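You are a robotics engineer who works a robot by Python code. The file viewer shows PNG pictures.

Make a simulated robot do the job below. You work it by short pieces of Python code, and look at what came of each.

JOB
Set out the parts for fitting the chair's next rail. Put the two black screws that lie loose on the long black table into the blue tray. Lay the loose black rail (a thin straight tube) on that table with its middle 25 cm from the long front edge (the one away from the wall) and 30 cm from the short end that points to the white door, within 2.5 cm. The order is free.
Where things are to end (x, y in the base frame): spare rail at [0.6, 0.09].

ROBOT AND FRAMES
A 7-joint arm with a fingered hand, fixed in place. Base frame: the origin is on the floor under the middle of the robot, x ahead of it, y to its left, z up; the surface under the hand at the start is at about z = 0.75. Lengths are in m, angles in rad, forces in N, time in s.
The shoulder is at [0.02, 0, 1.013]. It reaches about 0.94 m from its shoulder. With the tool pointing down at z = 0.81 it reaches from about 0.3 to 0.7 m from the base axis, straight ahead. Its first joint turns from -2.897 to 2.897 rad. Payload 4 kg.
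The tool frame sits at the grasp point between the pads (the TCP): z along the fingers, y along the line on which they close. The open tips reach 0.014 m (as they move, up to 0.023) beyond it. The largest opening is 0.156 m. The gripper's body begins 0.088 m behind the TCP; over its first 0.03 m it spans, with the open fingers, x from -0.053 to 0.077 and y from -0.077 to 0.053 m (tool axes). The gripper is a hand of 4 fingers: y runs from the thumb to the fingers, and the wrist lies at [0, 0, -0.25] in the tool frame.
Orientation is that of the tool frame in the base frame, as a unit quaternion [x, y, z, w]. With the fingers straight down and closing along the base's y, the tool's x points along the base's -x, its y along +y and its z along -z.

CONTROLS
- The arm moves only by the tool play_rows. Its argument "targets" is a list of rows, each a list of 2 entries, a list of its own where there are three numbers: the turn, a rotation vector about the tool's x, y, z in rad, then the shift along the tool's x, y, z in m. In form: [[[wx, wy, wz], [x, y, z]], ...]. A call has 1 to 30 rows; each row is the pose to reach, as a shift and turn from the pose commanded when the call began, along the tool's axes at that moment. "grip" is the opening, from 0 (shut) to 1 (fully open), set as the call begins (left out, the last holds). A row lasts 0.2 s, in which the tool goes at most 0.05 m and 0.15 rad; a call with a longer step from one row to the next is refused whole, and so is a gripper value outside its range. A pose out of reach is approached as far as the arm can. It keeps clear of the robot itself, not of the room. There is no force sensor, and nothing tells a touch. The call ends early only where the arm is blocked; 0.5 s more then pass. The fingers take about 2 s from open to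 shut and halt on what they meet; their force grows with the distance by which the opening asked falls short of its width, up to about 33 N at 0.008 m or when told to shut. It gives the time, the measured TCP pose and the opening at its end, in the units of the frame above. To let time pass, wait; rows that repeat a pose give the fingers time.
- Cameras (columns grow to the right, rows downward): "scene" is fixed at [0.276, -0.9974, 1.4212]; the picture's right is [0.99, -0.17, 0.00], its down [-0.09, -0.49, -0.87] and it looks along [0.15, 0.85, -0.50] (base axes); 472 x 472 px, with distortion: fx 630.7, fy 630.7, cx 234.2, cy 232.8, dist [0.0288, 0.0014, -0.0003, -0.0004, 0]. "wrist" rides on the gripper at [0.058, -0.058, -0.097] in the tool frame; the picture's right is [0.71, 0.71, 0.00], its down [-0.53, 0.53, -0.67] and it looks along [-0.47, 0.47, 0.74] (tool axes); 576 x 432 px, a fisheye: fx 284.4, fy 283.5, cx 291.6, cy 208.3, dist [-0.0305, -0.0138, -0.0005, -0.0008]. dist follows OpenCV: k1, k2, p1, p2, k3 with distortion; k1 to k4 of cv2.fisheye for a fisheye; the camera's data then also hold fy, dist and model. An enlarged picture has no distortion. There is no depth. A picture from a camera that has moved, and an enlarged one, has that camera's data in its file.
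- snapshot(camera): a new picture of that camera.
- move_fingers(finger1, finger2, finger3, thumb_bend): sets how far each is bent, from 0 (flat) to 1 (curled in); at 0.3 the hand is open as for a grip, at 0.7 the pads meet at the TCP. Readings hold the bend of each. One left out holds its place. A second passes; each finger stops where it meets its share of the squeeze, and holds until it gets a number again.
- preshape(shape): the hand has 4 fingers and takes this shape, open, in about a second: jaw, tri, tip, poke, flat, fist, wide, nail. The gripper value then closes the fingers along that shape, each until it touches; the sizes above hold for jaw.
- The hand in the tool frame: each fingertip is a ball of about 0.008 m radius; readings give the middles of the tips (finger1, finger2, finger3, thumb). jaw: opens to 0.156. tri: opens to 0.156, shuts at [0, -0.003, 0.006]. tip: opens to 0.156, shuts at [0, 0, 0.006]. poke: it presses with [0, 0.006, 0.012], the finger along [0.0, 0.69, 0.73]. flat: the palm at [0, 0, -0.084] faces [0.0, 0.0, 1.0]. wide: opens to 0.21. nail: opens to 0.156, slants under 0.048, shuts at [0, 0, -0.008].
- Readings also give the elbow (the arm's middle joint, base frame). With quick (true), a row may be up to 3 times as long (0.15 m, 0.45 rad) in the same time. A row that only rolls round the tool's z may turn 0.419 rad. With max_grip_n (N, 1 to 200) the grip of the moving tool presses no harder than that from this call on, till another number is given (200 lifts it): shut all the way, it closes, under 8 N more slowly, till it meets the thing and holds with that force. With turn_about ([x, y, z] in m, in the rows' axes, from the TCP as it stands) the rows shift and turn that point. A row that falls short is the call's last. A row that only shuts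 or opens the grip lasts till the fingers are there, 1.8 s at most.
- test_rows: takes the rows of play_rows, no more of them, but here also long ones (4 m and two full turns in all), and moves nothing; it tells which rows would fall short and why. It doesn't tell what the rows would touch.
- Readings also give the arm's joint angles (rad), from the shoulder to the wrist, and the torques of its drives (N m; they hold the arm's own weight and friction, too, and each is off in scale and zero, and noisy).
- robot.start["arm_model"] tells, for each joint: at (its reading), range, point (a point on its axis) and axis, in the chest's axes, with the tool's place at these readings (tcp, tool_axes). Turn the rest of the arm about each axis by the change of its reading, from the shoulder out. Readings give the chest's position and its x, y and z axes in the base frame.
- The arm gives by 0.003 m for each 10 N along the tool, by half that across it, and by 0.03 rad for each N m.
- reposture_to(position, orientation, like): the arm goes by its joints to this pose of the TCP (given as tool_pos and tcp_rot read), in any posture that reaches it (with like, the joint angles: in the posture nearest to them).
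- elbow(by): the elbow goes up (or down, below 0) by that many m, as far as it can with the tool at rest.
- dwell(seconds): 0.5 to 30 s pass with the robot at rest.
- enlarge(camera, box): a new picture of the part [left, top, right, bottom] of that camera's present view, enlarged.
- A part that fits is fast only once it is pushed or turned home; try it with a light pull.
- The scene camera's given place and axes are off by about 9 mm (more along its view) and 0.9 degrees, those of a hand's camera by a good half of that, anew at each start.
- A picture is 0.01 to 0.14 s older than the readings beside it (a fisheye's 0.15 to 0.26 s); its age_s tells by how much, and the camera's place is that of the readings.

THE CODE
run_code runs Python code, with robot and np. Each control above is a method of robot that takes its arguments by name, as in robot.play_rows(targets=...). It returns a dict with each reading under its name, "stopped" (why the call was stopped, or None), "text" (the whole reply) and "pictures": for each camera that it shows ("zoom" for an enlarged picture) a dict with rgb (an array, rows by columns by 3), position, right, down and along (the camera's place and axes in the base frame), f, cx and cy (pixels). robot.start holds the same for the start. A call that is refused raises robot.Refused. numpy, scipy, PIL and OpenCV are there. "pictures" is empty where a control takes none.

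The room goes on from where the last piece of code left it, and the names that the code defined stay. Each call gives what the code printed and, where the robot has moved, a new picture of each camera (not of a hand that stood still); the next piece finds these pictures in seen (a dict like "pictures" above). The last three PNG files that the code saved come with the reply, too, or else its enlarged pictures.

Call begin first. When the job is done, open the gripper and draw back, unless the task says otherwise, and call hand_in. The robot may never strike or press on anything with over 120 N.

Request:
begin()

```text
The code runs in /workdir/runs/start0.
time: 0.0
tool_pos: [0.5096, 0.1367, 1.0813]
tcp_rot: [-0.001, 1.0, 0.001, 0.002]
width: 0.1559
shape: jaw
bend: [0.3, 0.3, 0.3, 0.3]
fingertips: [[0.0856, -0.0001, 0.006], [0.0003, 0.0857, 0.0057], [-0.0854, 0.0, 0.0058], [0.0002, -0.0857, 0.0056]]
joint angles: [2.039, -0.819, 1.576, 1.276, -2.302, -1.766, 1.325]
joint torques: [-0.07, 15.68, -8.99, -5.38, -0.14, -0.09, -0.1]
elbow: [0.1606, 0.1931, 1.2363]
chest position: [-0.0002, 0.0001, 1.0125]
chest axes: [[1.0, -0.0002, 0.0], [0.0002, 1.0, 0.0], [0.0, 0.0, 1.0]]
at 0 s; pictures: scene, wrist
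```

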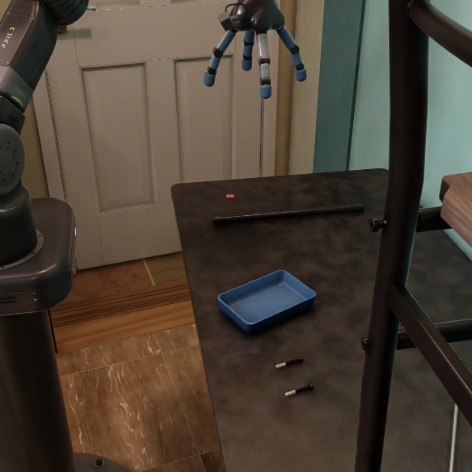

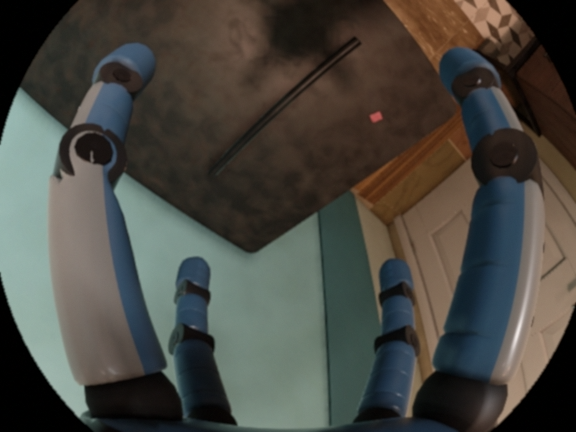

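```python
import pprint
s=robot.start
for k,v in s.items():
    if k!='pictures': print(k, v if k!='text' else '')
for c,p in s['pictures'].items():
    print(c,{k:v for k,v in p.items() if k!='rgb'})
from PIL import Image
Image.fromarray(s['pictures']['scene']['rgb']).resize((1416,1416),Image.BICUBIC).save('a.png')
r=robot.enlarge(camera='scene',box=[240,330,340,430])
print({k:v for k,v in r['pictures']['zoom'].items() if k!='rgb'}, r['pictures']['zoom']['rgb'].shape)
Image.fromarray(r['pictures']['zoom']['rgb']).save('b.png')
r=robot.enlarge(camera='scene',box=[160,120,400,360])
Image.fromarray(r['pictures']['zoom']['rgb']).save('c.png')
```

```text
stopped None
text 
time 0.0
tool_pos [0.5096, 0.1367, 1.0813]
tcp_rot [-0.001, 1.0, 0.001, 0.002]
width 0.1559
shape jaw
bend [0.3, 0.3, 0.3, 0.3]
fingertips [[0.0856, -0.0001, 0.006], [0.0003, 0.0857, 0.0057], [-0.0854, 0.0, 0.0058], [0.0002, -0.0857, 0.0056]]
joint angles [2.039, -0.819, 1.576, 1.276, -2.302, -1.766, 1.325]
joint torques [-0.07, 15.68, -8.99, -5.38, -0.14, -0.09, -0.1]
elbow [0.1606, 0.1931, 1.2363]
chest position [-0.0002, 0.0001, 1.0125]
chest axes [[1.0, -0.0002, 0.0], [0.0002, 1.0, 0.0], [0.0, 0.0, 1.0]]
arm_model {'at': [2.03802, -0.81821, 1.57551, 1.27549, -2.30191, -1.7668, 1.32453], 'range': [[-2.86234, 2.86234], [-1.46608, 2.05949], [-2.56563, 2.56563], [0.03491, 2.56563], [-2.86234, 2.86234], [-2.00713, 0.95993], [-3.00197, 3.00197]], 'point': [[0.02, 0.0, -0.1647], [0.02, 0.0, 0.0], [0.0521, 0.0637, 0.0668], [0.1604, 0.1956, 0.2225], [0.2733, 0.1958, 0.2697], [0.509, 0.1367, 0.3182], [0.509, 0.1367, 0.2482]], 'axis': [[0.0, 0.0, -1.0], [0.8928, -0.4504, 0.0], [0.3288, 0.6517, 0.6835], [0.3037, 0.6124, -0.7299], [0.9512, -0.2386, 0.1956], [-0.2432, -0.97, -0.0001], [0.0009, -0.0001, -1.0]], 'slides':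 [False, False, False, False, False, False, False], 'tcp': [0.5092, 0.1367, 0.0678], 'tool_axes': [[-1.0, -0.0006, -0.0009], [-0.0006, 1.0, -0.0001], [0.0009, -0.0001, -1.0]]}
scene {'position': array([ 0.276 , -0.9974,  1.4212]), 'right': array([ 0.9853, -0.1706,  0.    ]), 'down': array([-0.0856, -0.4943, -0.8651]), 'along': array([ 0.1476,  0.8524, -0.5016]), 'f': 630.7, 'cx': 234.2, 'cy': 232.8, 'fy': 630.7, 'dist': array([ 0.0288,  0.0014, -0.0003, -0.0004,  0.    ]), 'model': 'radial', 'age_s': 0.127}
wrist {'position': array([0.4515, 0.0788, 1.1778]), 'right': array([-0.7075,  0.7067, -0.0026]), 'down': array([0.5245, 0.5274, 0.6685]), 'along': array([ 0.4738,  0.4715, -0.7437]), 'f': 284.4, 'cx': 291.6, 'cy': 208.3, 'fy': 283.5, 'dist': array([-0.0305, -0.0138, -0.0005, -0.0008]), 'model': 'fisheye', 'age_s': 0.22}
{'position': array([ 0.276 , -0.9974,  1.4212]), 'right': array([ 0.9853, -0.1706,  0.    ]), 'down': array([-0.0856, -0.4943, -0.8651]), 'along': array([ 0.1476,  0.8524, -0.5016]), 'f': 2981.3, 'cx': -27.5, 'cy': -458.5, 'age_s': 0.127} (472, 472, 3)
at 0 s; pictures: a.png, b.png, c.png
```

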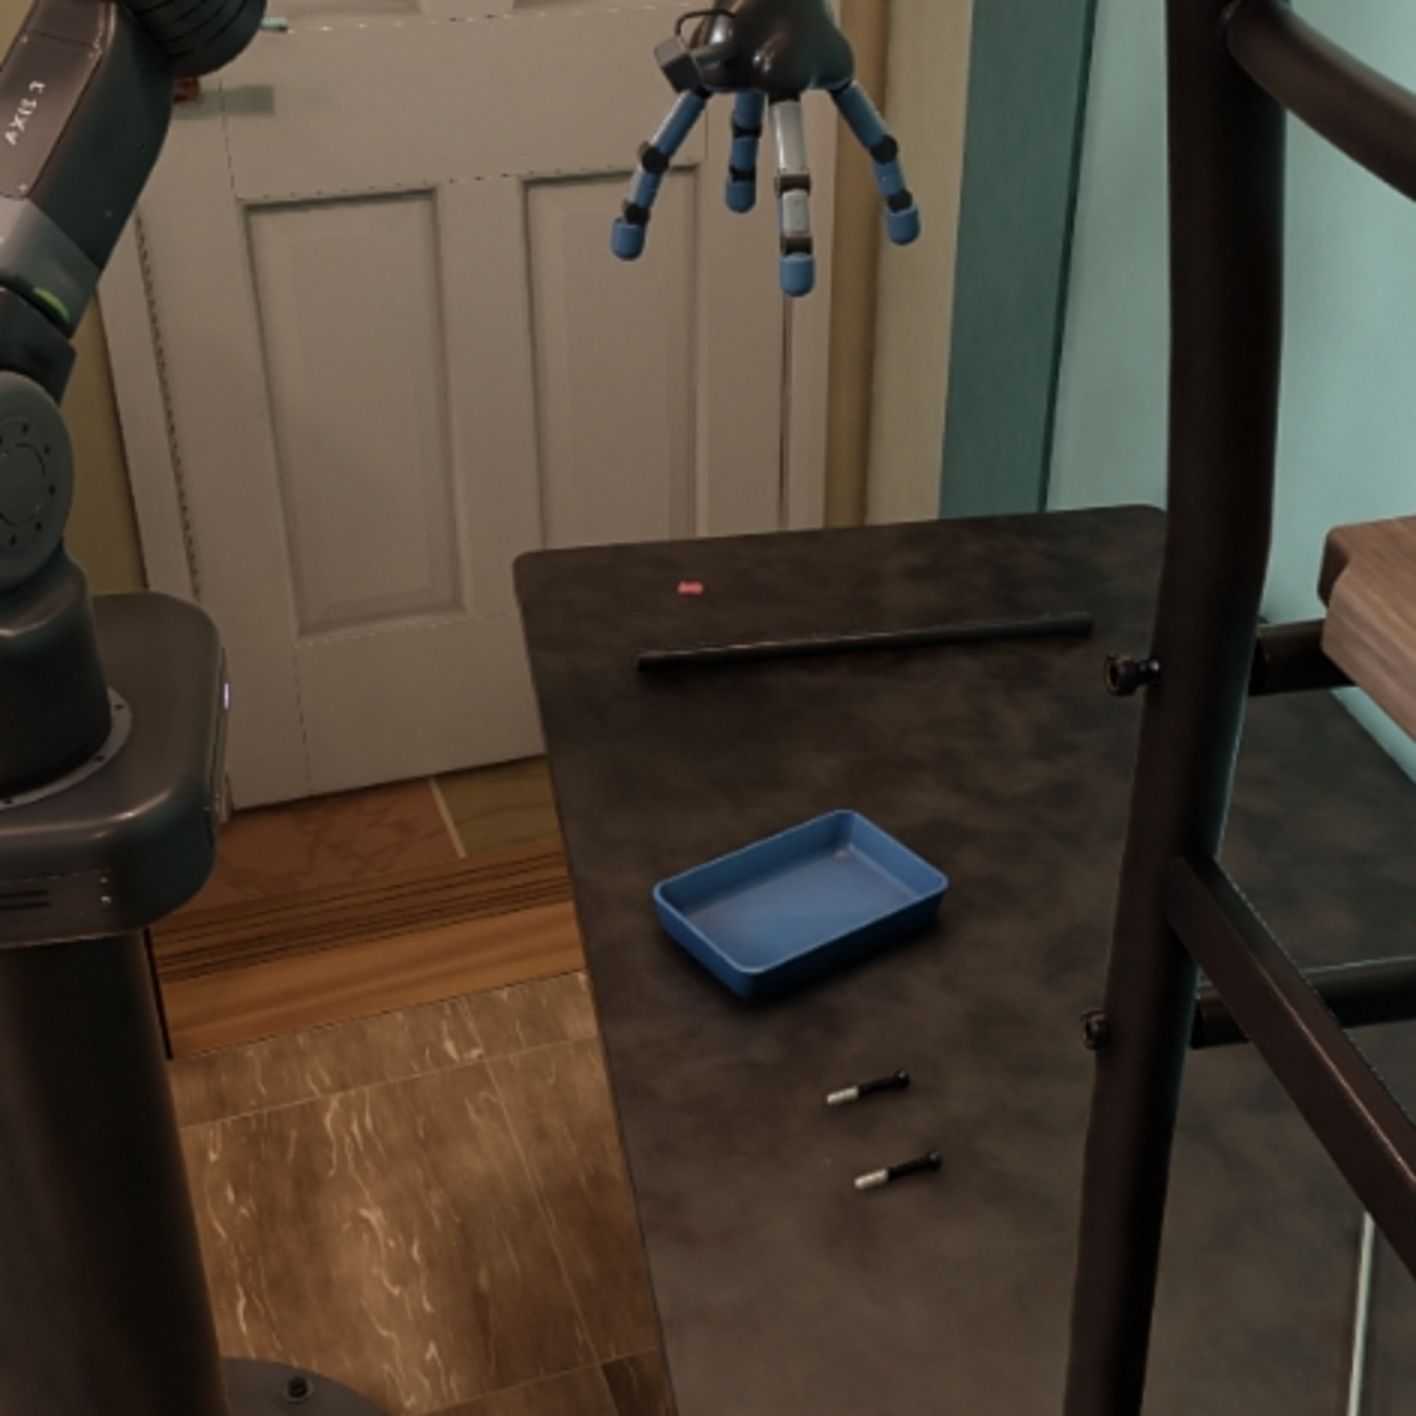

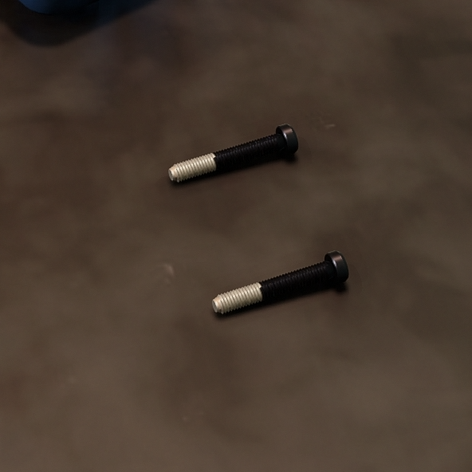

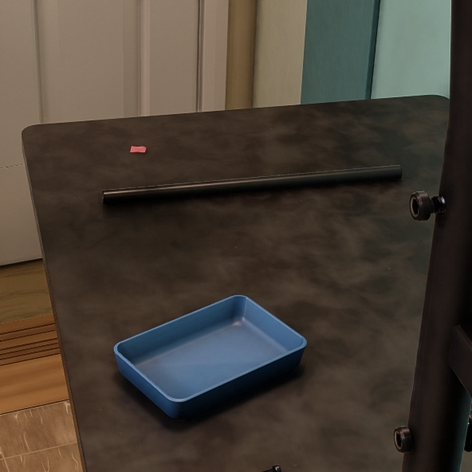

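```python
import cv2
from scipy.spatial.transform import Rotation as Rot
np.set_printoptions(precision=4,suppress=True)
def ray(p,u,v):
    fy=p.get('fy',p['f'])
    K=np.array([[p['f'],0,p['cx']],[0,fy,p['cy']],[0,0,1.]])
    pt=np.array([[[u,v]]],float)
    m=p.get('model')
    if m=='fisheye':
        x,y=(u-p['cx'])/p['f'],(v-p['cy'])/fy
        td=np.hypot(x,y); k=p['dist']; t=td
        for _ in range(30):
            f=t*(1+k[0]*t**2+k[1]*t**4+k[2]*t**6+k[3]*t**8)-td
            df=1+3*k[0]*t**2+5*k[1]*t**4+7*k[2]*t**6+9*k[3]*t**8
            t-=f/df
        d=np.array([np.sin(t)*x/max(td,1e-9),np.sin(t)*y/max(td,1e-9),np.cos(t)])
    elif m=='radial':
        x,y=cv2.undistortPoints(pt,K,np.array(p['dist']))[0,0]; d=np.array([x,y,1])
    else:
        d=np.array([(u-p['cx'])/p['f'],(v-p['cy'])/fy,1])
    d=d[0]*np.array(p['right'])+d[1]*np.array(p['down'])+d[2]*np.array(p['along'])
    return np.array(p['position']),d/np.linalg.norm(d)
def onz(p,u,v,z=0.75):
    o,d=ray(p,u,v); return o+d*(z-o[2])/d[2]
def proj(p,X):
    X=np.array(X,float)-p['position']; c=np.array([X@p['right'],X@p['down'],X@p['along']])
    fy=p.get('fy',p['f']); m=p.get('model')
    if m=='fisheye':
        r=np.hypot(c[0],c[1]); t=np.arctan2(r,c[2]); k=p['dist']
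        td=t*(1+k[0]*t**2+k[1]*t**4+k[2]*t**6+k[3]*t**8)
        return np.array([p['cx']+p['f']*td*c[0]/r,p['cy']+fy*td*c[1]/r])
    x,y=c[0]/c[2],c[1]/c[2]
    if m=='radial':
        k=p['dist']; r2=x*x+y*y; g=1+k[0]*r2+k[1]*r2*r2
        x,y=x*g+2*k[2]*x*y+k[3]*(r2+2*x*x),y*g+k[2]*(r2+2*y*y)+2*k[3]*x*y
    return np.array([p['cx']+p['f']*x,p['cy']+fy*y])
def tri(obs):
    A=np.zeros((3,3));b=np.zeros(3);rs=[]
    for p,u,v in obs:
        o,d=ray(p,u,v);M=np.eye(3)-np.outer(d,d);A+=M;b+=M@o;rs.append((o,M))
    X=np.linalg.solve(A,b)
    return X,[round(float(np.linalg.norm(M@(X-o))),4) for o,M in rs]
S=s['pictures']['scene'];W0=s['pictures']['wrist']
for n,(u,v) in dict(railL=(640,662),railR=(1092,624),red=(690,588),cornL=(512,555),cornR=(1170,505),edge1=(590,980),edge2=(675,1410),s1a=(828,1099),s1b=(908,1078),s2a=(856,1184),s2b=(940,1160),t1=(655,890),t2=(845,810),t3=(948,880),t4=(750,975)).items():
    print(n,onz(S,(u-1)/3,(v-1)/3))
for n,(u,v) in dict(railL=(358,40),railR=(215,174),red=(376,117),cornR=(251,253),cornL=(462,112)).items():
    print(n,onz(W0,u,v))
print(tri([(S,689/3,587/3),(W0,376,117)]))
print(tri([(S,639/3,661/3),(W0,358,40)]))
print(tri([(S,1091/3,623/3),(W0,215,174)]))
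for f in s['fingertips']:
    X=np.array(s['tool_pos'])+Rot.from_quat(s['tcp_rot']).apply(f); print(proj(S,X)*3+1,proj(W0,X))
Image.fromarray(W0['rgb']).resize((1152,864),Image.BICUBIC).save('a.png')
```

```text
railL [0.4369 0.2049 0.75  ]
railR [0.7832 0.2053 0.75  ]
red [0.4928 0.3173 0.75  ]
cornL [0.3598 0.4007 0.75  ]
cornR [0.9243 0.4024 0.75  ]
edge1 [ 0.3568 -0.1562  0.75  ]
edge2 [ 0.358  -0.4525  0.75  ]
s1a [ 0.4666 -0.2744  0.75  ]
s1b [ 0.5117 -0.2658  0.75  ]
s2a [ 0.4663 -0.3359  0.75  ]
s2b [ 0.5115 -0.327   0.75  ]
t1 [ 0.4056 -0.0773  0.75  ]
t2 [ 0.5388 -0.0118  0.75  ]
t3 [ 0.5824 -0.0974  0.75  ]
t4 [ 0.4464 -0.1672  0.75  ]
railL [0.4193 0.1829 0.75  ]
railR [0.7647 0.1869 0.75  ]
red [0.4803 0.3042 0.75  ]
cornR [0.8957 0.3838 0.75  ]
cornL [0.3408 0.4009 0.75  ]
(array([0.4845, 0.2977, 0.7606]), [0.005, 0.005])
(array([0.4268, 0.1774, 0.7669]), [0.0064, 0.0064])
(array([0.7693, 0.1864, 0.7563]), [0.0074, 0.0074])
[625.9341 253.0623] [443.7347  75.9166]
[736.4165 206.7739] [387.161  267.3161]
[896.5142 237.4591] [197.25   267.2492]
[791.8165 287.9022] [139.1308  76.218 ]
at 0 s; pictures: a.png
```

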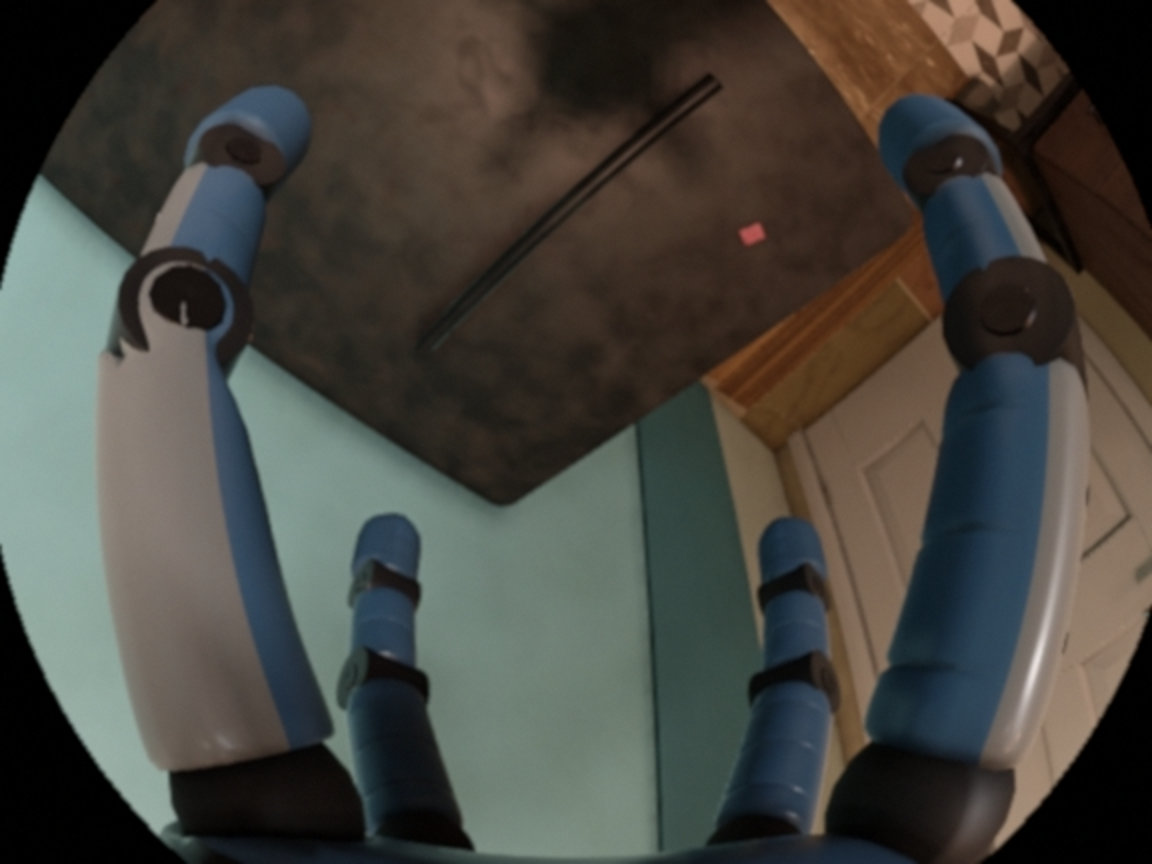

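```python
RD=Rot.from_quat([0,1,0,0])
def Rz(deg): return Rot.from_euler('z',deg,degrees=True)*RD
st={'pos':np.array(s['tool_pos']),'R':Rot.from_quat(s['tcp_rot']),'last':s}
def upd(r):
    st['last']=r
    return r
def meas(r=None):
    r=r or st['last']; return np.array(r['tool_pos']),Rot.from_quat(r['tcp_rot'])
def mkrows(pos,R,step=0.03,astep=0.12,n=None):
    p0,R0=st['pos'],st['R']
    d=R0.inv().apply(np.array(pos)-p0); w=(R0.inv()*R).as_rotvec()
    if n is None: n=int(max(1,np.ceil(np.linalg.norm(d)/step),np.ceil(np.linalg.norm(w)/astep)))
    return [[list(map(float,w*i/n)),list(map(float,d*i/n))] for i in range(1,n+1)]
def goto(pos=None,R=None,step=0.03,astep=0.12,verbose=True,**kw):
    pos=st['pos'].copy() if pos is None else np.array(pos,float); R=st['R'] if R is None else R
    while True:
        rows=mkrows(pos,R,step,astep)
        part=rows[:30]
        r=upd(robot.play_rows(targets=part,**kw))
        w,d=part[-1]
        st['pos']=st['pos']+st['R'].apply(d); st['R']=st['R']*Rot.from_rotvec(w)
        if r['stopped']:
            print('STOPPED',r['stopped']); st['pos'],st['R']=meas(r); break
        if len(rows)<=30: break
    p,Rm=meas(r)
    if verbose: print('t',r['time'],'pos',p,'err',p-pos,'rerr',(Rm*R.inv()).as_rotvec(),'w',r['width'],'q',r['joint angles'],'elbow',r['elbow'])
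    return r
def test(pos,R):
    return robot.test_rows(targets=mkrows(pos,R,n=10))['text']
views=[W0]
print(test([0.5,0.05,1.08],Rz(-90)))
print(test([0.5,0.05,1.08],Rz(-135)))
print(test([0.5,0.05,1.08],Rz(90)))
```

```text
every row is in reach
fingertips at the last pose, as now bent (base frame): [[0.5, 0.136, 1.074], [0.585, 0.05, 1.074], [0.499, -0.036, 1.074], [0.413, 0.05, 1.074]]
would fall short: row 9, 10 (row 9: joint 6, 7 at its end (1 is at the shoulder); short by 0.002 m and 0.07 rad; another posture of the arm reaches the last pose)
fingertips at the last pose, as now bent (base frame): [[0.56, 0.111, 1.074], [0.56, -0.011, 1.074], [0.439, -0.011, 1.074], [0.439, 0.111, 1.074]]
every row is in reach
fingertips at the last pose, as now bent (base frame): [[0.499, -0.036, 1.074], [0.413, 0.05, 1.074], [0.5, 0.136, 1.074], [0.585, 0.05, 1.074]]
at 0 s; pictures: scene, wrist
```

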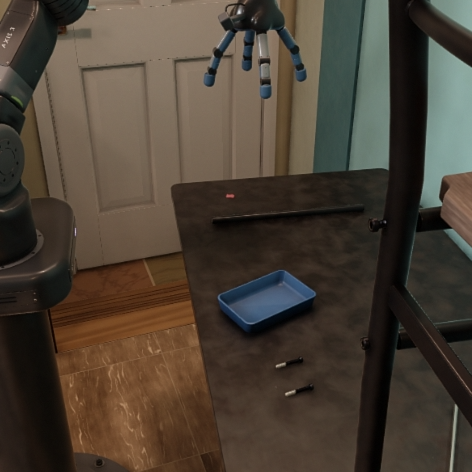

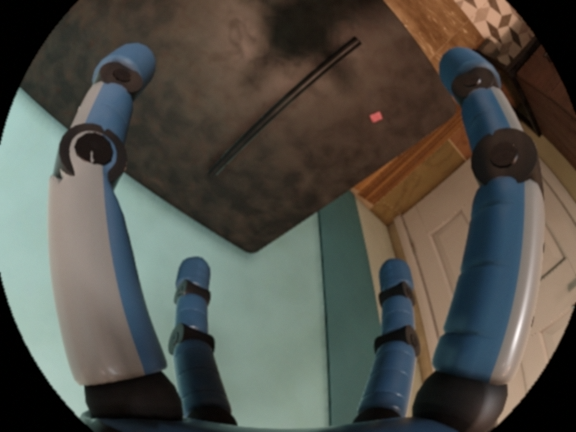

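```python
r=goto([0.5,0.05,1.08],Rz(-90))
robot.dwell(seconds=0.5)
def snap(cam='wrist'):
    return robot.snapshot(camera=cam)['pictures'][cam]
def save(p,name='a.png',k=2,gamma=1.0):
    a=p['rgb'] if isinstance(p,dict) else p
    a=(255*(a/255.)**gamma).astype(np.uint8)
    Image.fromarray(a).resize((int(a.shape[1]*k),int(a.shape[0]*k)),Image.BICUBIC).save(name)
W1=snap();views.append(W1);save(W1,gamma=0.7)
```

```text
t 3.4 pos [0.499  0.0496 1.0799] err [-0.001  -0.0004 -0.0001] rerr [-0.0014  0.0042 -0.    ] w 0.1559 q [2.126, -0.93, 1.37, 1.393, -2.192, -1.84, 2.611] elbow [0.1878, 0.1986, 1.2145]
at 4 s; pictures: scene, wrist, a.png
```

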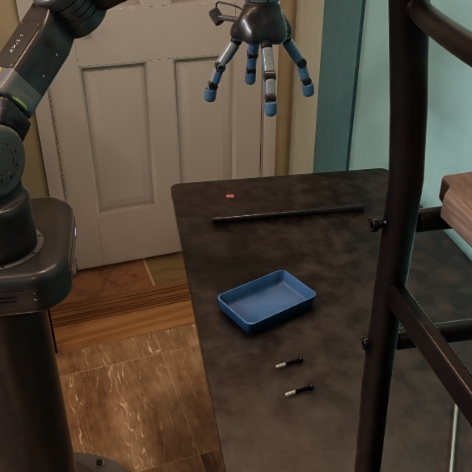

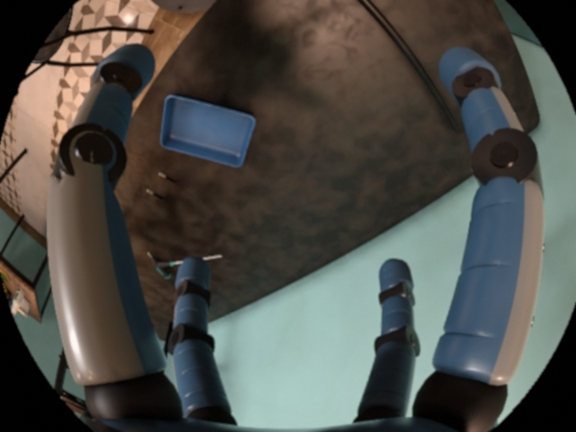

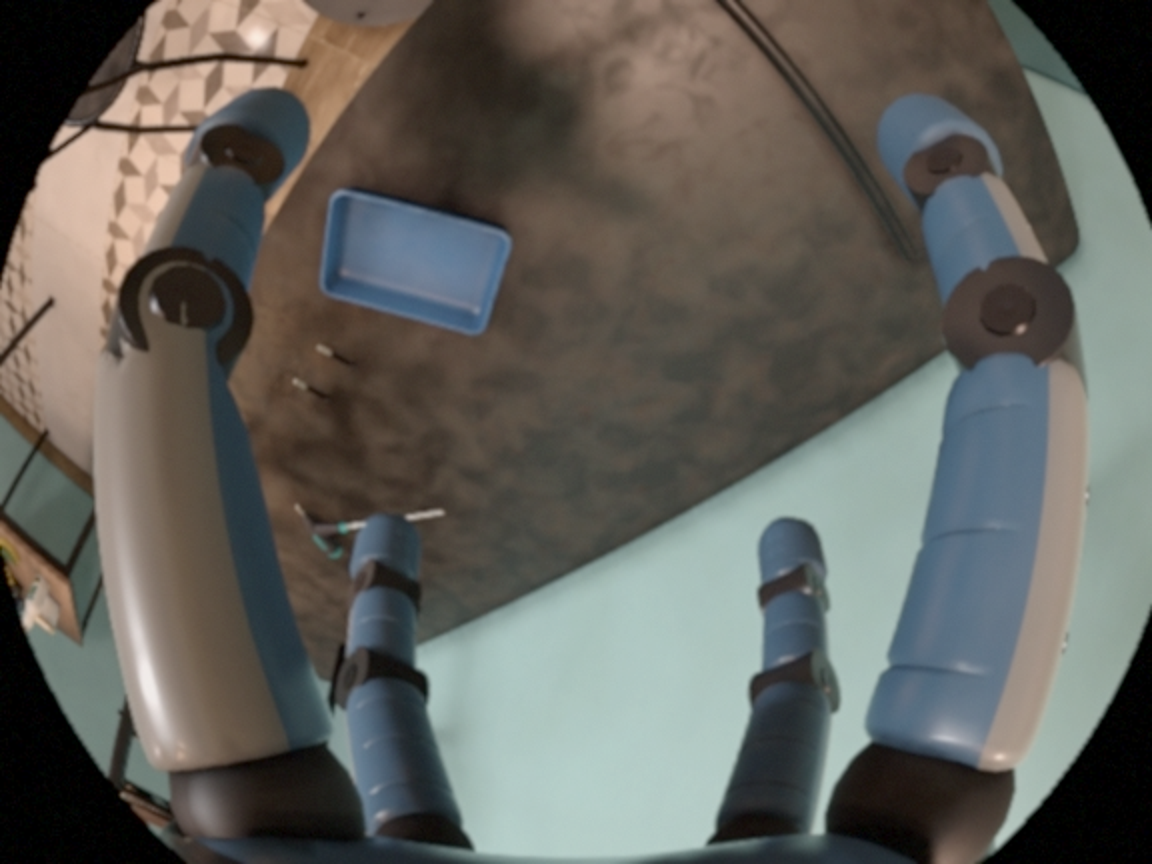

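```python
R2=Rot.from_euler('x',-20,degrees=True)*Rz(-105)
print(R2.apply([0,0,1]))
print(test([0.5,-0.05,1.05],R2))
```

```text
[-0.     -0.342  -0.9397]
every row is in reach
fingertips at the last pose, as now bent (base frame): [[0.522, 0.026, 1.016], [0.582, -0.073, 1.052], [0.477, -0.13, 1.073], [0.416, -0.031, 1.037]]
at 4 s; pictures: scene, wrist
```

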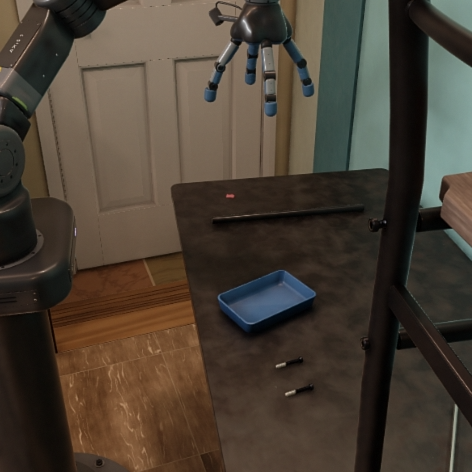

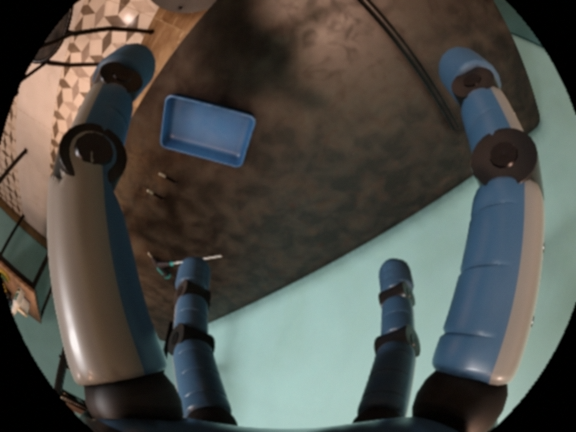

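```python
r=goto([0.5,-0.05,1.05],R2)
robot.dwell(seconds=0.5)
W2=snap();views.append(W2);save(W2,gamma=0.7)
```

```text
t 5.2 pos [ 0.4988 -0.0498  1.0506] err [-0.0012  0.0002  0.0006] rerr [-0.002   0.0012 -0.0035] w 0.1559 q [2.155, -1.134, 1.262, 1.52, -2.286, -1.649, 2.684] elbow [0.2106, 0.2246, 1.1604]
at 6 s; pictures: scene, wrist, a.png
```

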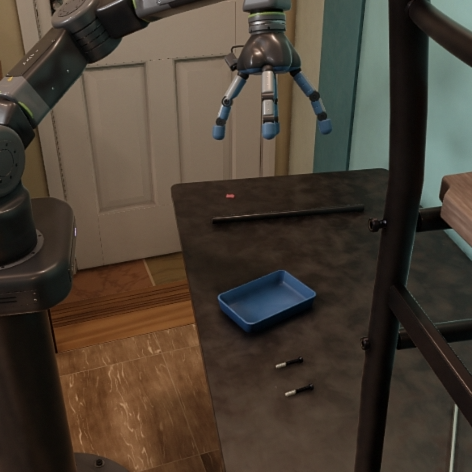

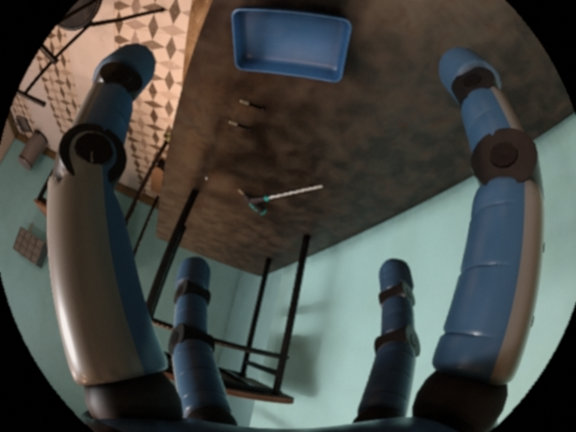

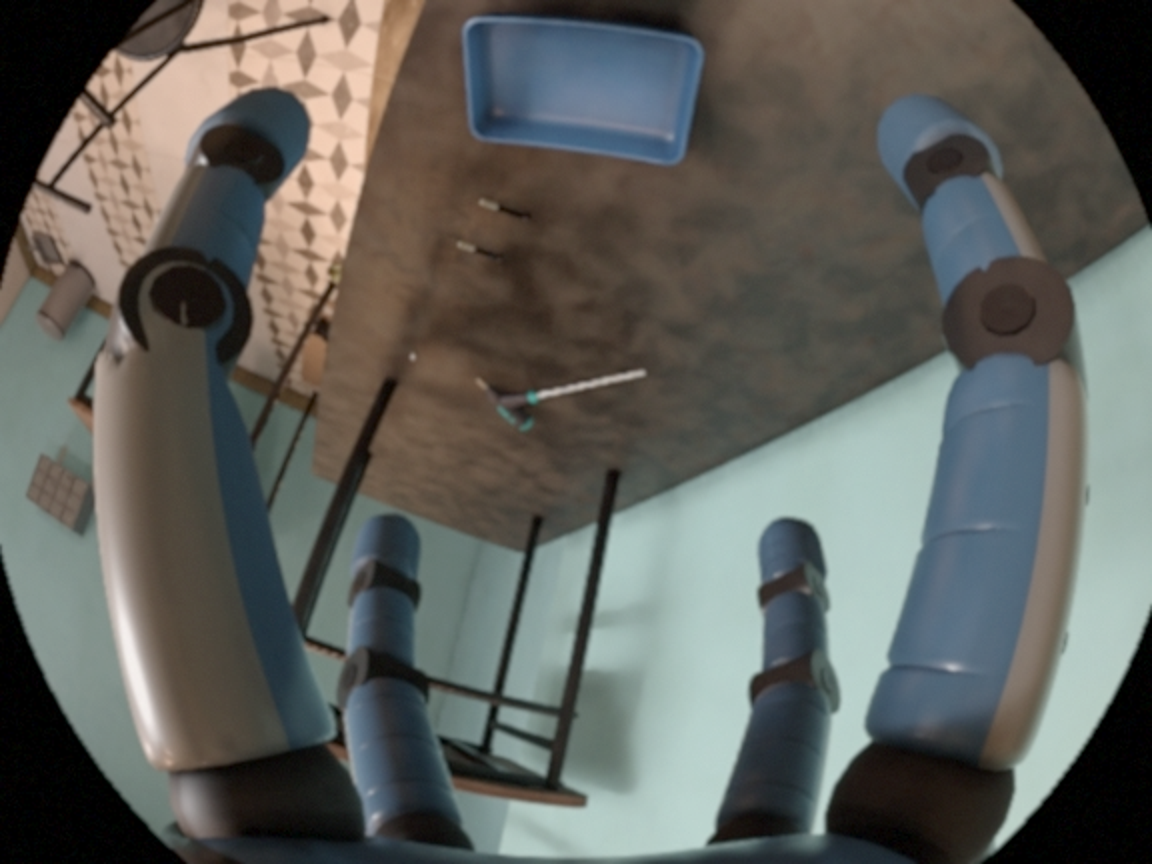

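```python
for n,(u,v) in dict(leg1=(391,381),leg2=(614,472),leg3=(538,518),leg4=(368,455),dot=(413,356),key1=(645,373),key2=(480,382),s1a=(479,203),s1b=(530,216),s2a=(456,244),s2b=(503,257),cornA=(313,470),cornB=(525,550)).items():
    print(n,onz(W2,(u-.5)/2,(v-.5)/2))
# chair post in the scene picture
for (u,v) in [(372,470),(381,345),(398,225),(409,10)]:
    o,d=ray(S,u,v)
    for y in (-0.55,-0.6,-0.65): print((u,v),o+d*(y-o[1])/d[1])
```

```text
leg1 [ 0.457  -0.6436  0.75  ]
leg2 [ 0.8122 -0.6442  0.75  ]
leg3 [ 0.8171 -0.9428  0.75  ]
leg4 [ 0.4669 -0.9486  0.75  ]
dot [ 0.4707 -0.56    0.75  ]
key1 [ 0.7057 -0.3992  0.75  ]
key2 [ 0.5613 -0.5545  0.75  ]
s1a [ 0.4623 -0.284   0.75  ]
s1b [ 0.5065 -0.2723  0.75  ]
s2a [ 0.4606 -0.3435  0.75  ]
s2b [ 0.5056 -0.333   0.75  ]
cornA [ 0.3631 -1.1726  0.75  ]
cornB [ 0.8889 -1.1818  0.75  ]
(372, 470) [ 0.5101 -0.55    0.8353]
(372, 470) [ 0.484  -0.6     0.9008]
(372, 470) [ 0.4578 -0.65    0.9663]
(381, 345) [ 0.4989 -0.55    1.0169]
(381, 345) [ 0.474  -0.6     1.0621]
(381, 345) [ 0.4491 -0.65    1.1073]
(398, 225) [ 0.4981 -0.55    1.1515]
(398, 225) [ 0.4732 -0.6     1.1816]
(398, 225) [ 0.4484 -0.65    1.2117]
(409, 10) [ 0.4813 -0.55    1.3308]
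(409, 10) [ 0.4584 -0.6     1.3409]
(409, 10) [ 0.4354 -0.65    1.351 ]
at 6 s; pictures: none, as the robot has not moved
```

```python
z=robot.enlarge(camera='wrist',box=[166,138,246,218])['pictures']['zoom']; save(z,'b.png',1,0.7)
print(test([0.49,-0.25,0.95],Rz(12)))
r=goto([0.49,-0.15,1.0],Rz(-45))
robot.dwell(seconds=0.5)
W3=snap();views.append(W3);save(W3,'a.png',gamma=0.7)
r=goto([0.485,-0.28,0.95],Rz(12))
robot.dwell(seconds=0.5)
W4=snap();views.append(W4);save(W4,'c.png',gamma=0.7)
```

```text
every row is in reach
fingertips at the last pose, as now bent (base frame): [[0.404, -0.268, 0.945], [0.471, -0.166, 0.944], [0.573, -0.233, 0.944], [0.506, -0.334, 0.945]]
t 8.2 pos [ 0.4896 -0.1484  1.0004] err [-0.0004  0.0016  0.0004] rerr [-0.0026 -0.0011 -0.0005] w 0.1559 q [2.499, -0.812, 1.635, 1.548, -2.334, -1.538, 1.489] elbow [0.2331, 0.1113, 1.236]
t 11.1 pos [ 0.4839 -0.2743  0.9544] err [-0.0011  0.0057  0.0044] rerr [-0.0006  0.006  -0.0312] w 0.1559 q [2.864, -1.114, 1.552, 1.417, -2.025, -1.658, 0.23] elbow [0.3107, 0.0441, 1.156]
at 12 s; pictures: scene, wrist, b.png, a.png, c.png
```

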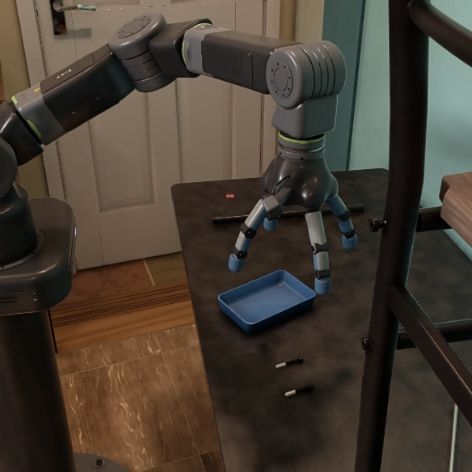

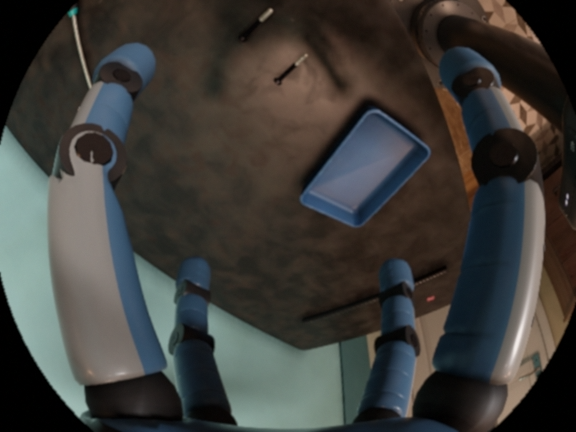

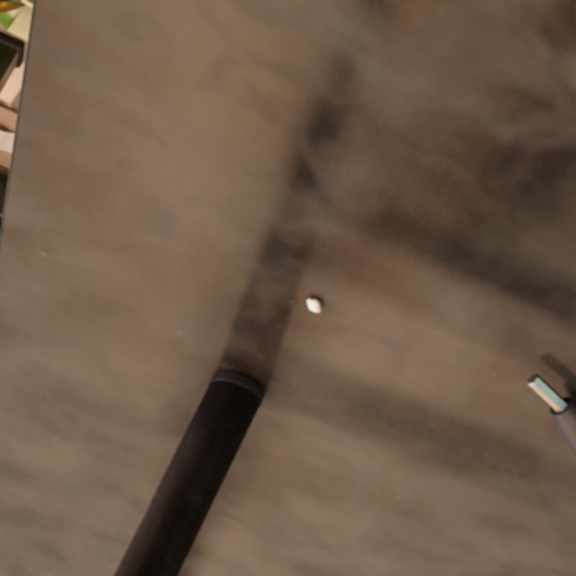

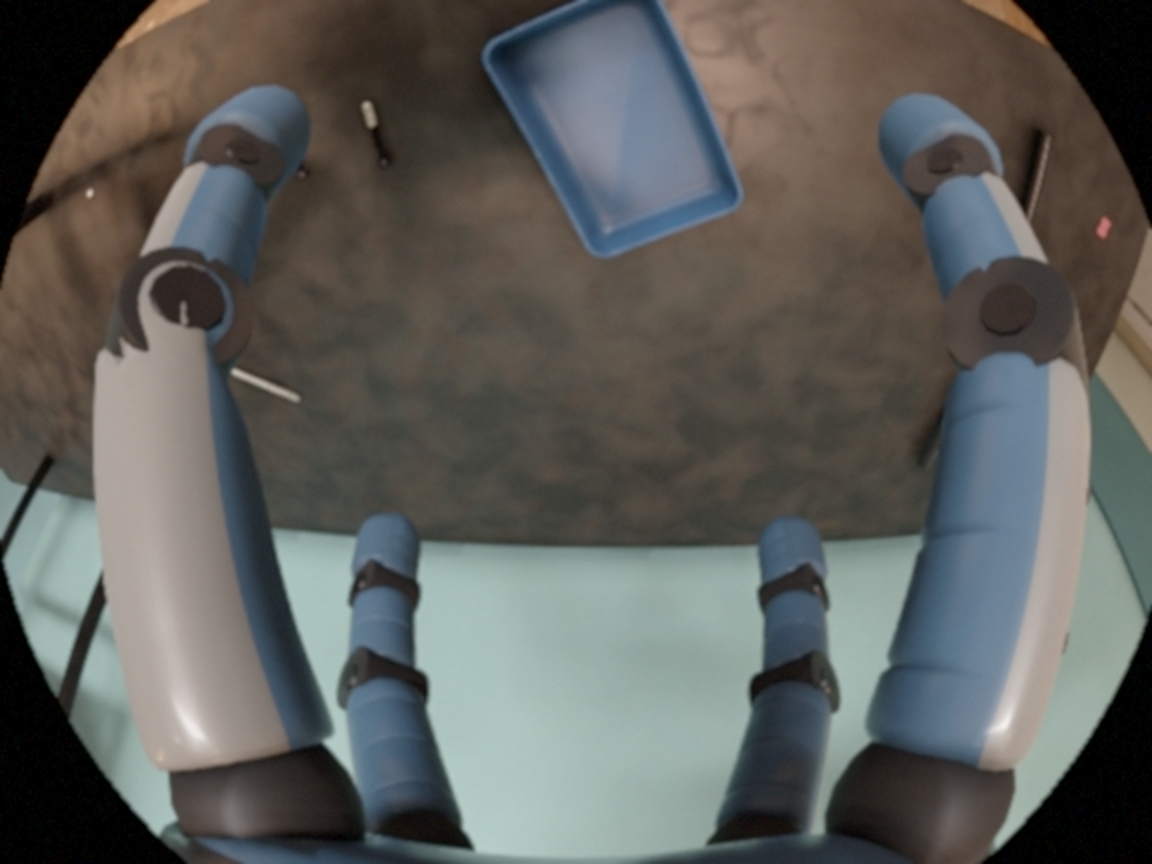

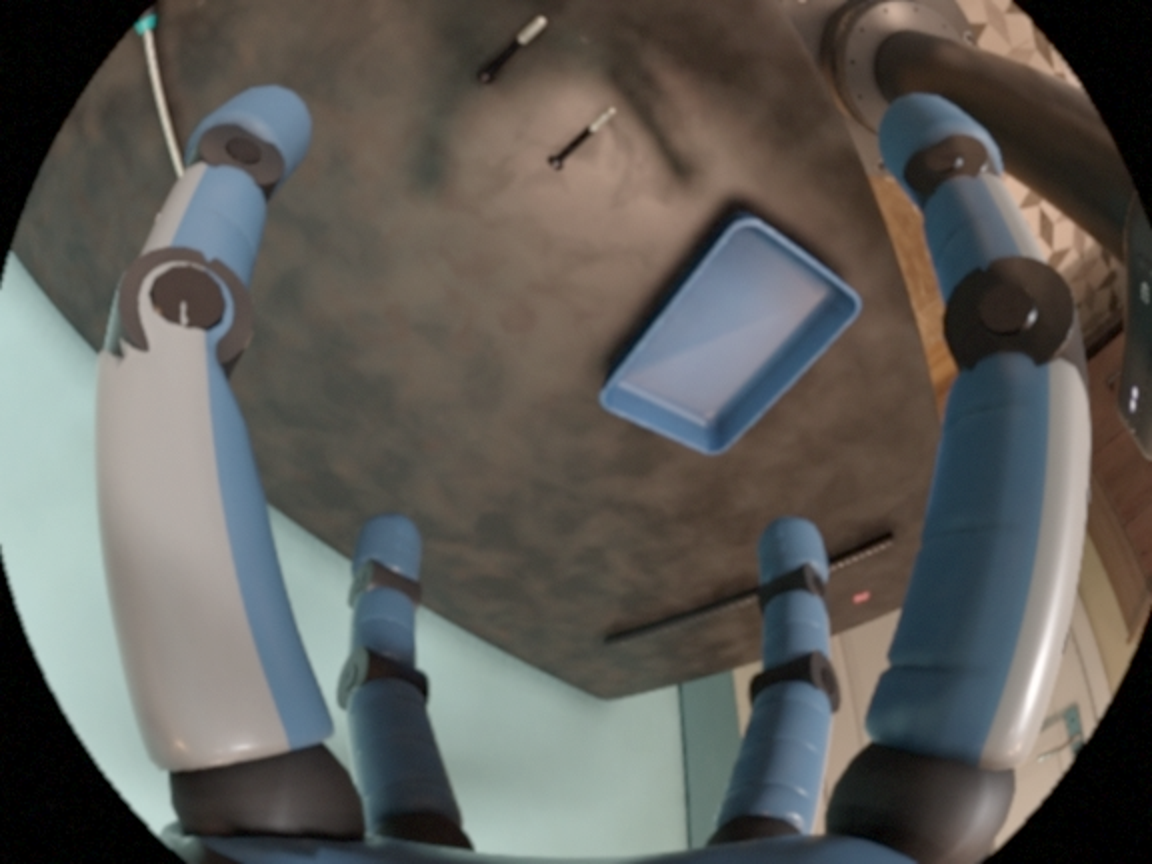

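```python
def cent(p,u,v,kind,rad=7):
    a=p['rgb'].astype(float); u0,v0=int(round(u)),int(round(v))
    x0,y0=max(u0-rad,0),max(v0-rad,0)
    sub=a[y0:v0+rad+1,x0:u0+rad+1]
    g=sub[...,0]-sub[...,1] if kind=='red' else sub[...,1]
    bg=np.median(g); w=np.clip(g-bg-0.4*(g.max()-bg),0,None)
    yy,xx=np.mgrid[:g.shape[0],:g.shape[1]]
    return (x0+(w*xx).sum()/w.sum(),y0+(w*yy).sum()/w.sum())
obs=[]
def add(name,p,u,v,kind,rad=7):
    c=cent(p,u,v,kind,rad); obs.append((name,p,c[0],c[1])); print(name,np.round(c,1),onz(p,*c,0.753))
add('red',W0,376,117,'red',10);add('red',W3,552,113,'red');add('red',W4,430,299,'red');add('red',S,230,196,'red')
add('s1w',W1,162,175,'w');add('s1w',W2,244,102,'w');add('s1w',W3,185,57,'w',10);add('s1w',S,281,365,'w')
add('s2w',W1,150,192,'w');add('s2w',W2,233,123,'w');add('s2w',W4,266,15,'w',10);add('s2w',S,290,393,'w')
add('dot',W2,206,178,'w',4);add('dot',W3,45,96,'w',4)
z=robot.enlarge(camera='wrist',box=[220,0,320,100])['pictures']['zoom']; Z4=z; save(z,'a.png',1.5,0.7)
print({k:v for k,v in z.items() if k!='rgb'})
print({k:v for k,v in W4.items() if k!='rgb'})
```

```text
red [375.7 116.6] [0.48   0.3017 0.753 ]
red [551.4 113.4] [0.4831 0.3185 0.753 ]
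red [430.1 298.3] [0.4823 0.3094 0.753 ]
red [229.8 195.5] [0.4922 0.3124 0.753 ]
s1w [160.9 174.4] [ 0.4659 -0.2824  0.753 ]
s1w [243.1 101.8] [ 0.4687 -0.2787  0.753 ]
s1w [184.   56.2] [ 0.4616 -0.2843  0.753 ]
s1w [279.9 364.5] [ 0.473  -0.2753  0.753 ]
s2w [148.4 190.9] [ 0.4638 -0.3425  0.753 ]
s2w [232.1 122.8] [ 0.4689 -0.3381  0.753 ]
s2w [266.8  13.6] [ 0.4593 -0.3484  0.753 ]
s2w [289.3 392.2] [ 0.4727 -0.3358  0.753 ]
dot [205.9 178. ] [ 0.47   -0.5567  0.753 ]
dot [44.4 96.2] [ 0.4608 -0.57    0.753 ]
{'position': array([ 0.4358, -0.3421,  1.0515]), 'right': array([-0.8192,  0.5735,  0.0054]), 'down': array([0.4305, 0.6087, 0.6664]), 'along': array([ 0.3789,  0.5483, -0.7455]), 'f': 1023.6, 'cx': 392.1, 'cy': 990.2, 'age_s': 0.23}
{'position': array([ 0.4358, -0.3421,  1.0515]), 'right': array([-0.8192,  0.5735,  0.0054]), 'down': array([0.4305, 0.6087, 0.6664]), 'along': array([ 0.3789,  0.5483, -0.7455]), 'f': 284.4, 'cx': 291.6, 'cy': 208.3, 'fy': 283.5, 'dist': array([-0.0305, -0.0138, -0.0005, -0.0008]), 'model': 'fisheye', 'age_s': 0.23}
at 12 s; pictures: a.png
```

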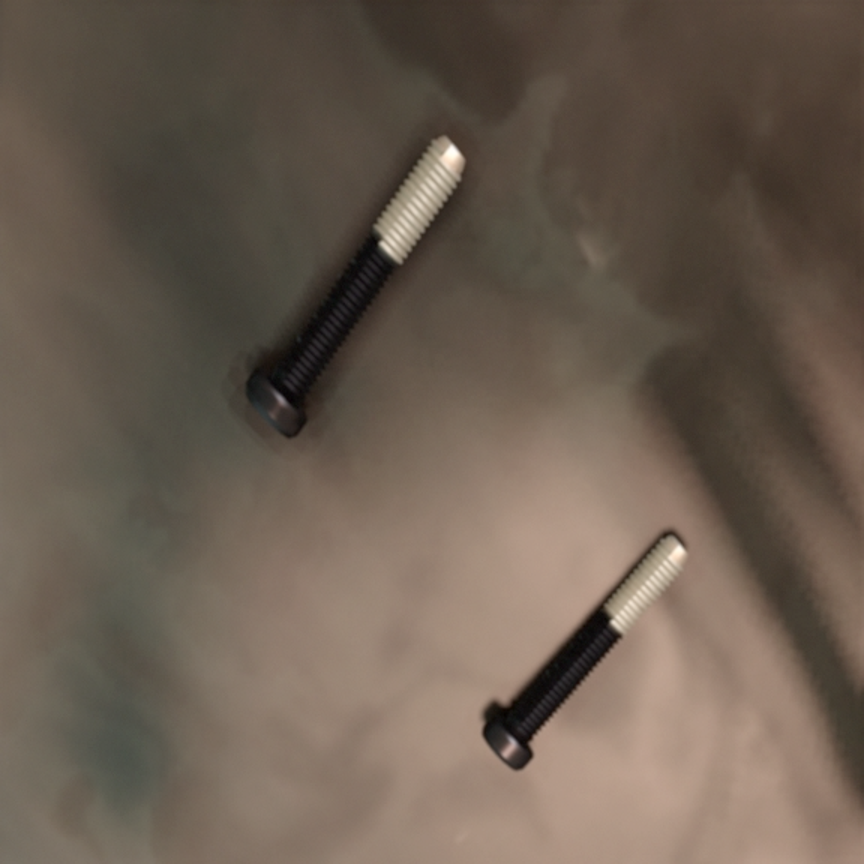

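```python
from scipy.optimize import least_squares
def isscene(p): return np.linalg.norm(np.array(p['position'])-np.array([0.276,-0.9974,1.4212]))<1e-3
CAL={'w':np.zeros(6),'s':np.zeros(6)}
def corr(p,cal=None):
    cal=cal or CAL
    c=cal['s'] if isscene(p) else cal['w']
    A=np.array([p['right'],p['down'],p['along']]).T
    A2=A@Rot.from_rotvec(c[3:]).as_matrix()
    q=dict(p); q['position']=np.array(p['position'])+A@c[:3]; q['right'],q['down'],q['along']=A2.T
    return q
def ba(obs,zprior={}):
    names=sorted({o[0] for o in obs})
    X0=[]
    for n in names:
        o=[o for o in obs if o[0]==n][0]; X0+=list(onz(o[1],o[2],o[3],0.753))
    def res(x):
        cal={'w':x[:6],'s':x[6:12]}; X=x[12:].reshape(-1,3); out=[]
        for n,p,u,v in obs:
            e=proj(corr(p,cal),X[names.index(n)])-[u,v]
            sig=np.hypot(0.5,p['f']*0.0012)
            out+=list(e/sig)
        out+=list(x[:3]/0.004)+list(x[3:6]/0.007)+list(x[6:9]/0.008)+list(x[9:12]/0.012)
        # height relations over one table height
        zs=[X[names.index(n)][2]-h for n,h in zprior.items() if n in names]
        out+=[(z-np.mean(zs))/0.001 for z in zs]
        return np.array(out)
    sol=least_squares(res,np.r_[np.zeros(12),X0],x_scale=0.005,loss='soft_l1')
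    x=sol.x; CAL['w']=x[:6];CAL['s']=x[6:12]
    cov=np.linalg.inv(sol.jac.T@sol.jac); sd=np.sqrt(np.diag(cov))
    print('w',x[:6],sd[:6]);print('s',x[6:12],sd[6:12])
    P={}
    for i,n in enumerate(names): P[n]=x[12+3*i:15+3*i]; print(n,P[n],sd[12+3*i:15+3*i])
    print(np.round(sol.fun[:2*len(obs)].reshape(-1,2).T,1))
    return P
obs.append(('s1w',Z4,647/1.5,583/1.5));obs.append(('s2w',Z4,421/1.5,199/1.5))
ZP={'red':0.0005,'s1w':0.003,'s2w':0.003,'dot':0.002}
P=ba(obs,ZP)
```

```text
w [-0.0041  0.0013  0.0077 -0.0071 -0.0015 -0.0034] [0.0018 0.003  0.0025 0.0031 0.004  0.0031]
s [-0.0016  0.0001  0.0008 -0.0012  0.0001  0.0026] [0.0061 0.0059 0.0066 0.0049 0.005  0.0086]
dot [ 0.4692 -0.5642  0.7586] [0.002  0.004  0.0045]
red [0.4891 0.3    0.7571] [0.0016 0.0016 0.0044]
s1w [ 0.4684 -0.2847  0.7599] [0.0011 0.0009 0.0043]
s2w [ 0.4681 -0.3436  0.7596] [0.0012 0.0012 0.0043]
[[ 0.2 -0.1  0.1  0.1 -0.1 -0.2  0.6 -0.   1.1 -0.6 -0.6 -0.1 -0.9  0.4
  -0.2  0.3]
 [-0.3  0.4  0.1  0.  -0.   0.2 -0.2  0.1  0.4 -0.2  1.7 -0.1 -0.   0.4
  -0.1 -0.3]]
at 12 s; pictures: none, as the robot has not moved
```

```python
r=goto([0.52,-0.05,1.0],Rz(0))
r=goto([0.598,0.15,0.92],Rz(0))
robot.dwell(seconds=0.6)
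W5=snap();views.append(W5);save(W5,'a.png',gamma=0.7)
for X in ([0.425,0.185,0.763],[0.6,0.185,0.763],[0.77,0.186,0.763],P['red']): print(proj(corr(W5),X))
```

```text
t 13.8 pos [ 0.5288 -0.044   1.0004] err [0.0088 0.006  0.0004] rerr [-0.01   0.    -0.032] w 0.1559 q [2.347, -1.094, 1.415, 1.473, -2.044, -1.747, 0.843] elbow [0.2472, 0.1775, 1.1675]
t 16.0 pos [0.6113 0.1511 0.9209] err [0.0133 0.0011 0.0009] rerr [-0.008  0.002 -0.034] w 0.1559 q [2.3, -1.271, 1.569, 1.072, -1.843, -1.714, 1.354] elbow [0.2551, 0.2077, 1.1113]
[462.7978  -3.5235]
[333.2165  98.0918]
[226.4674 199.732 ]
[472.2897 111.0475]
at 17 s; pictures: scene, wrist, a.png
```

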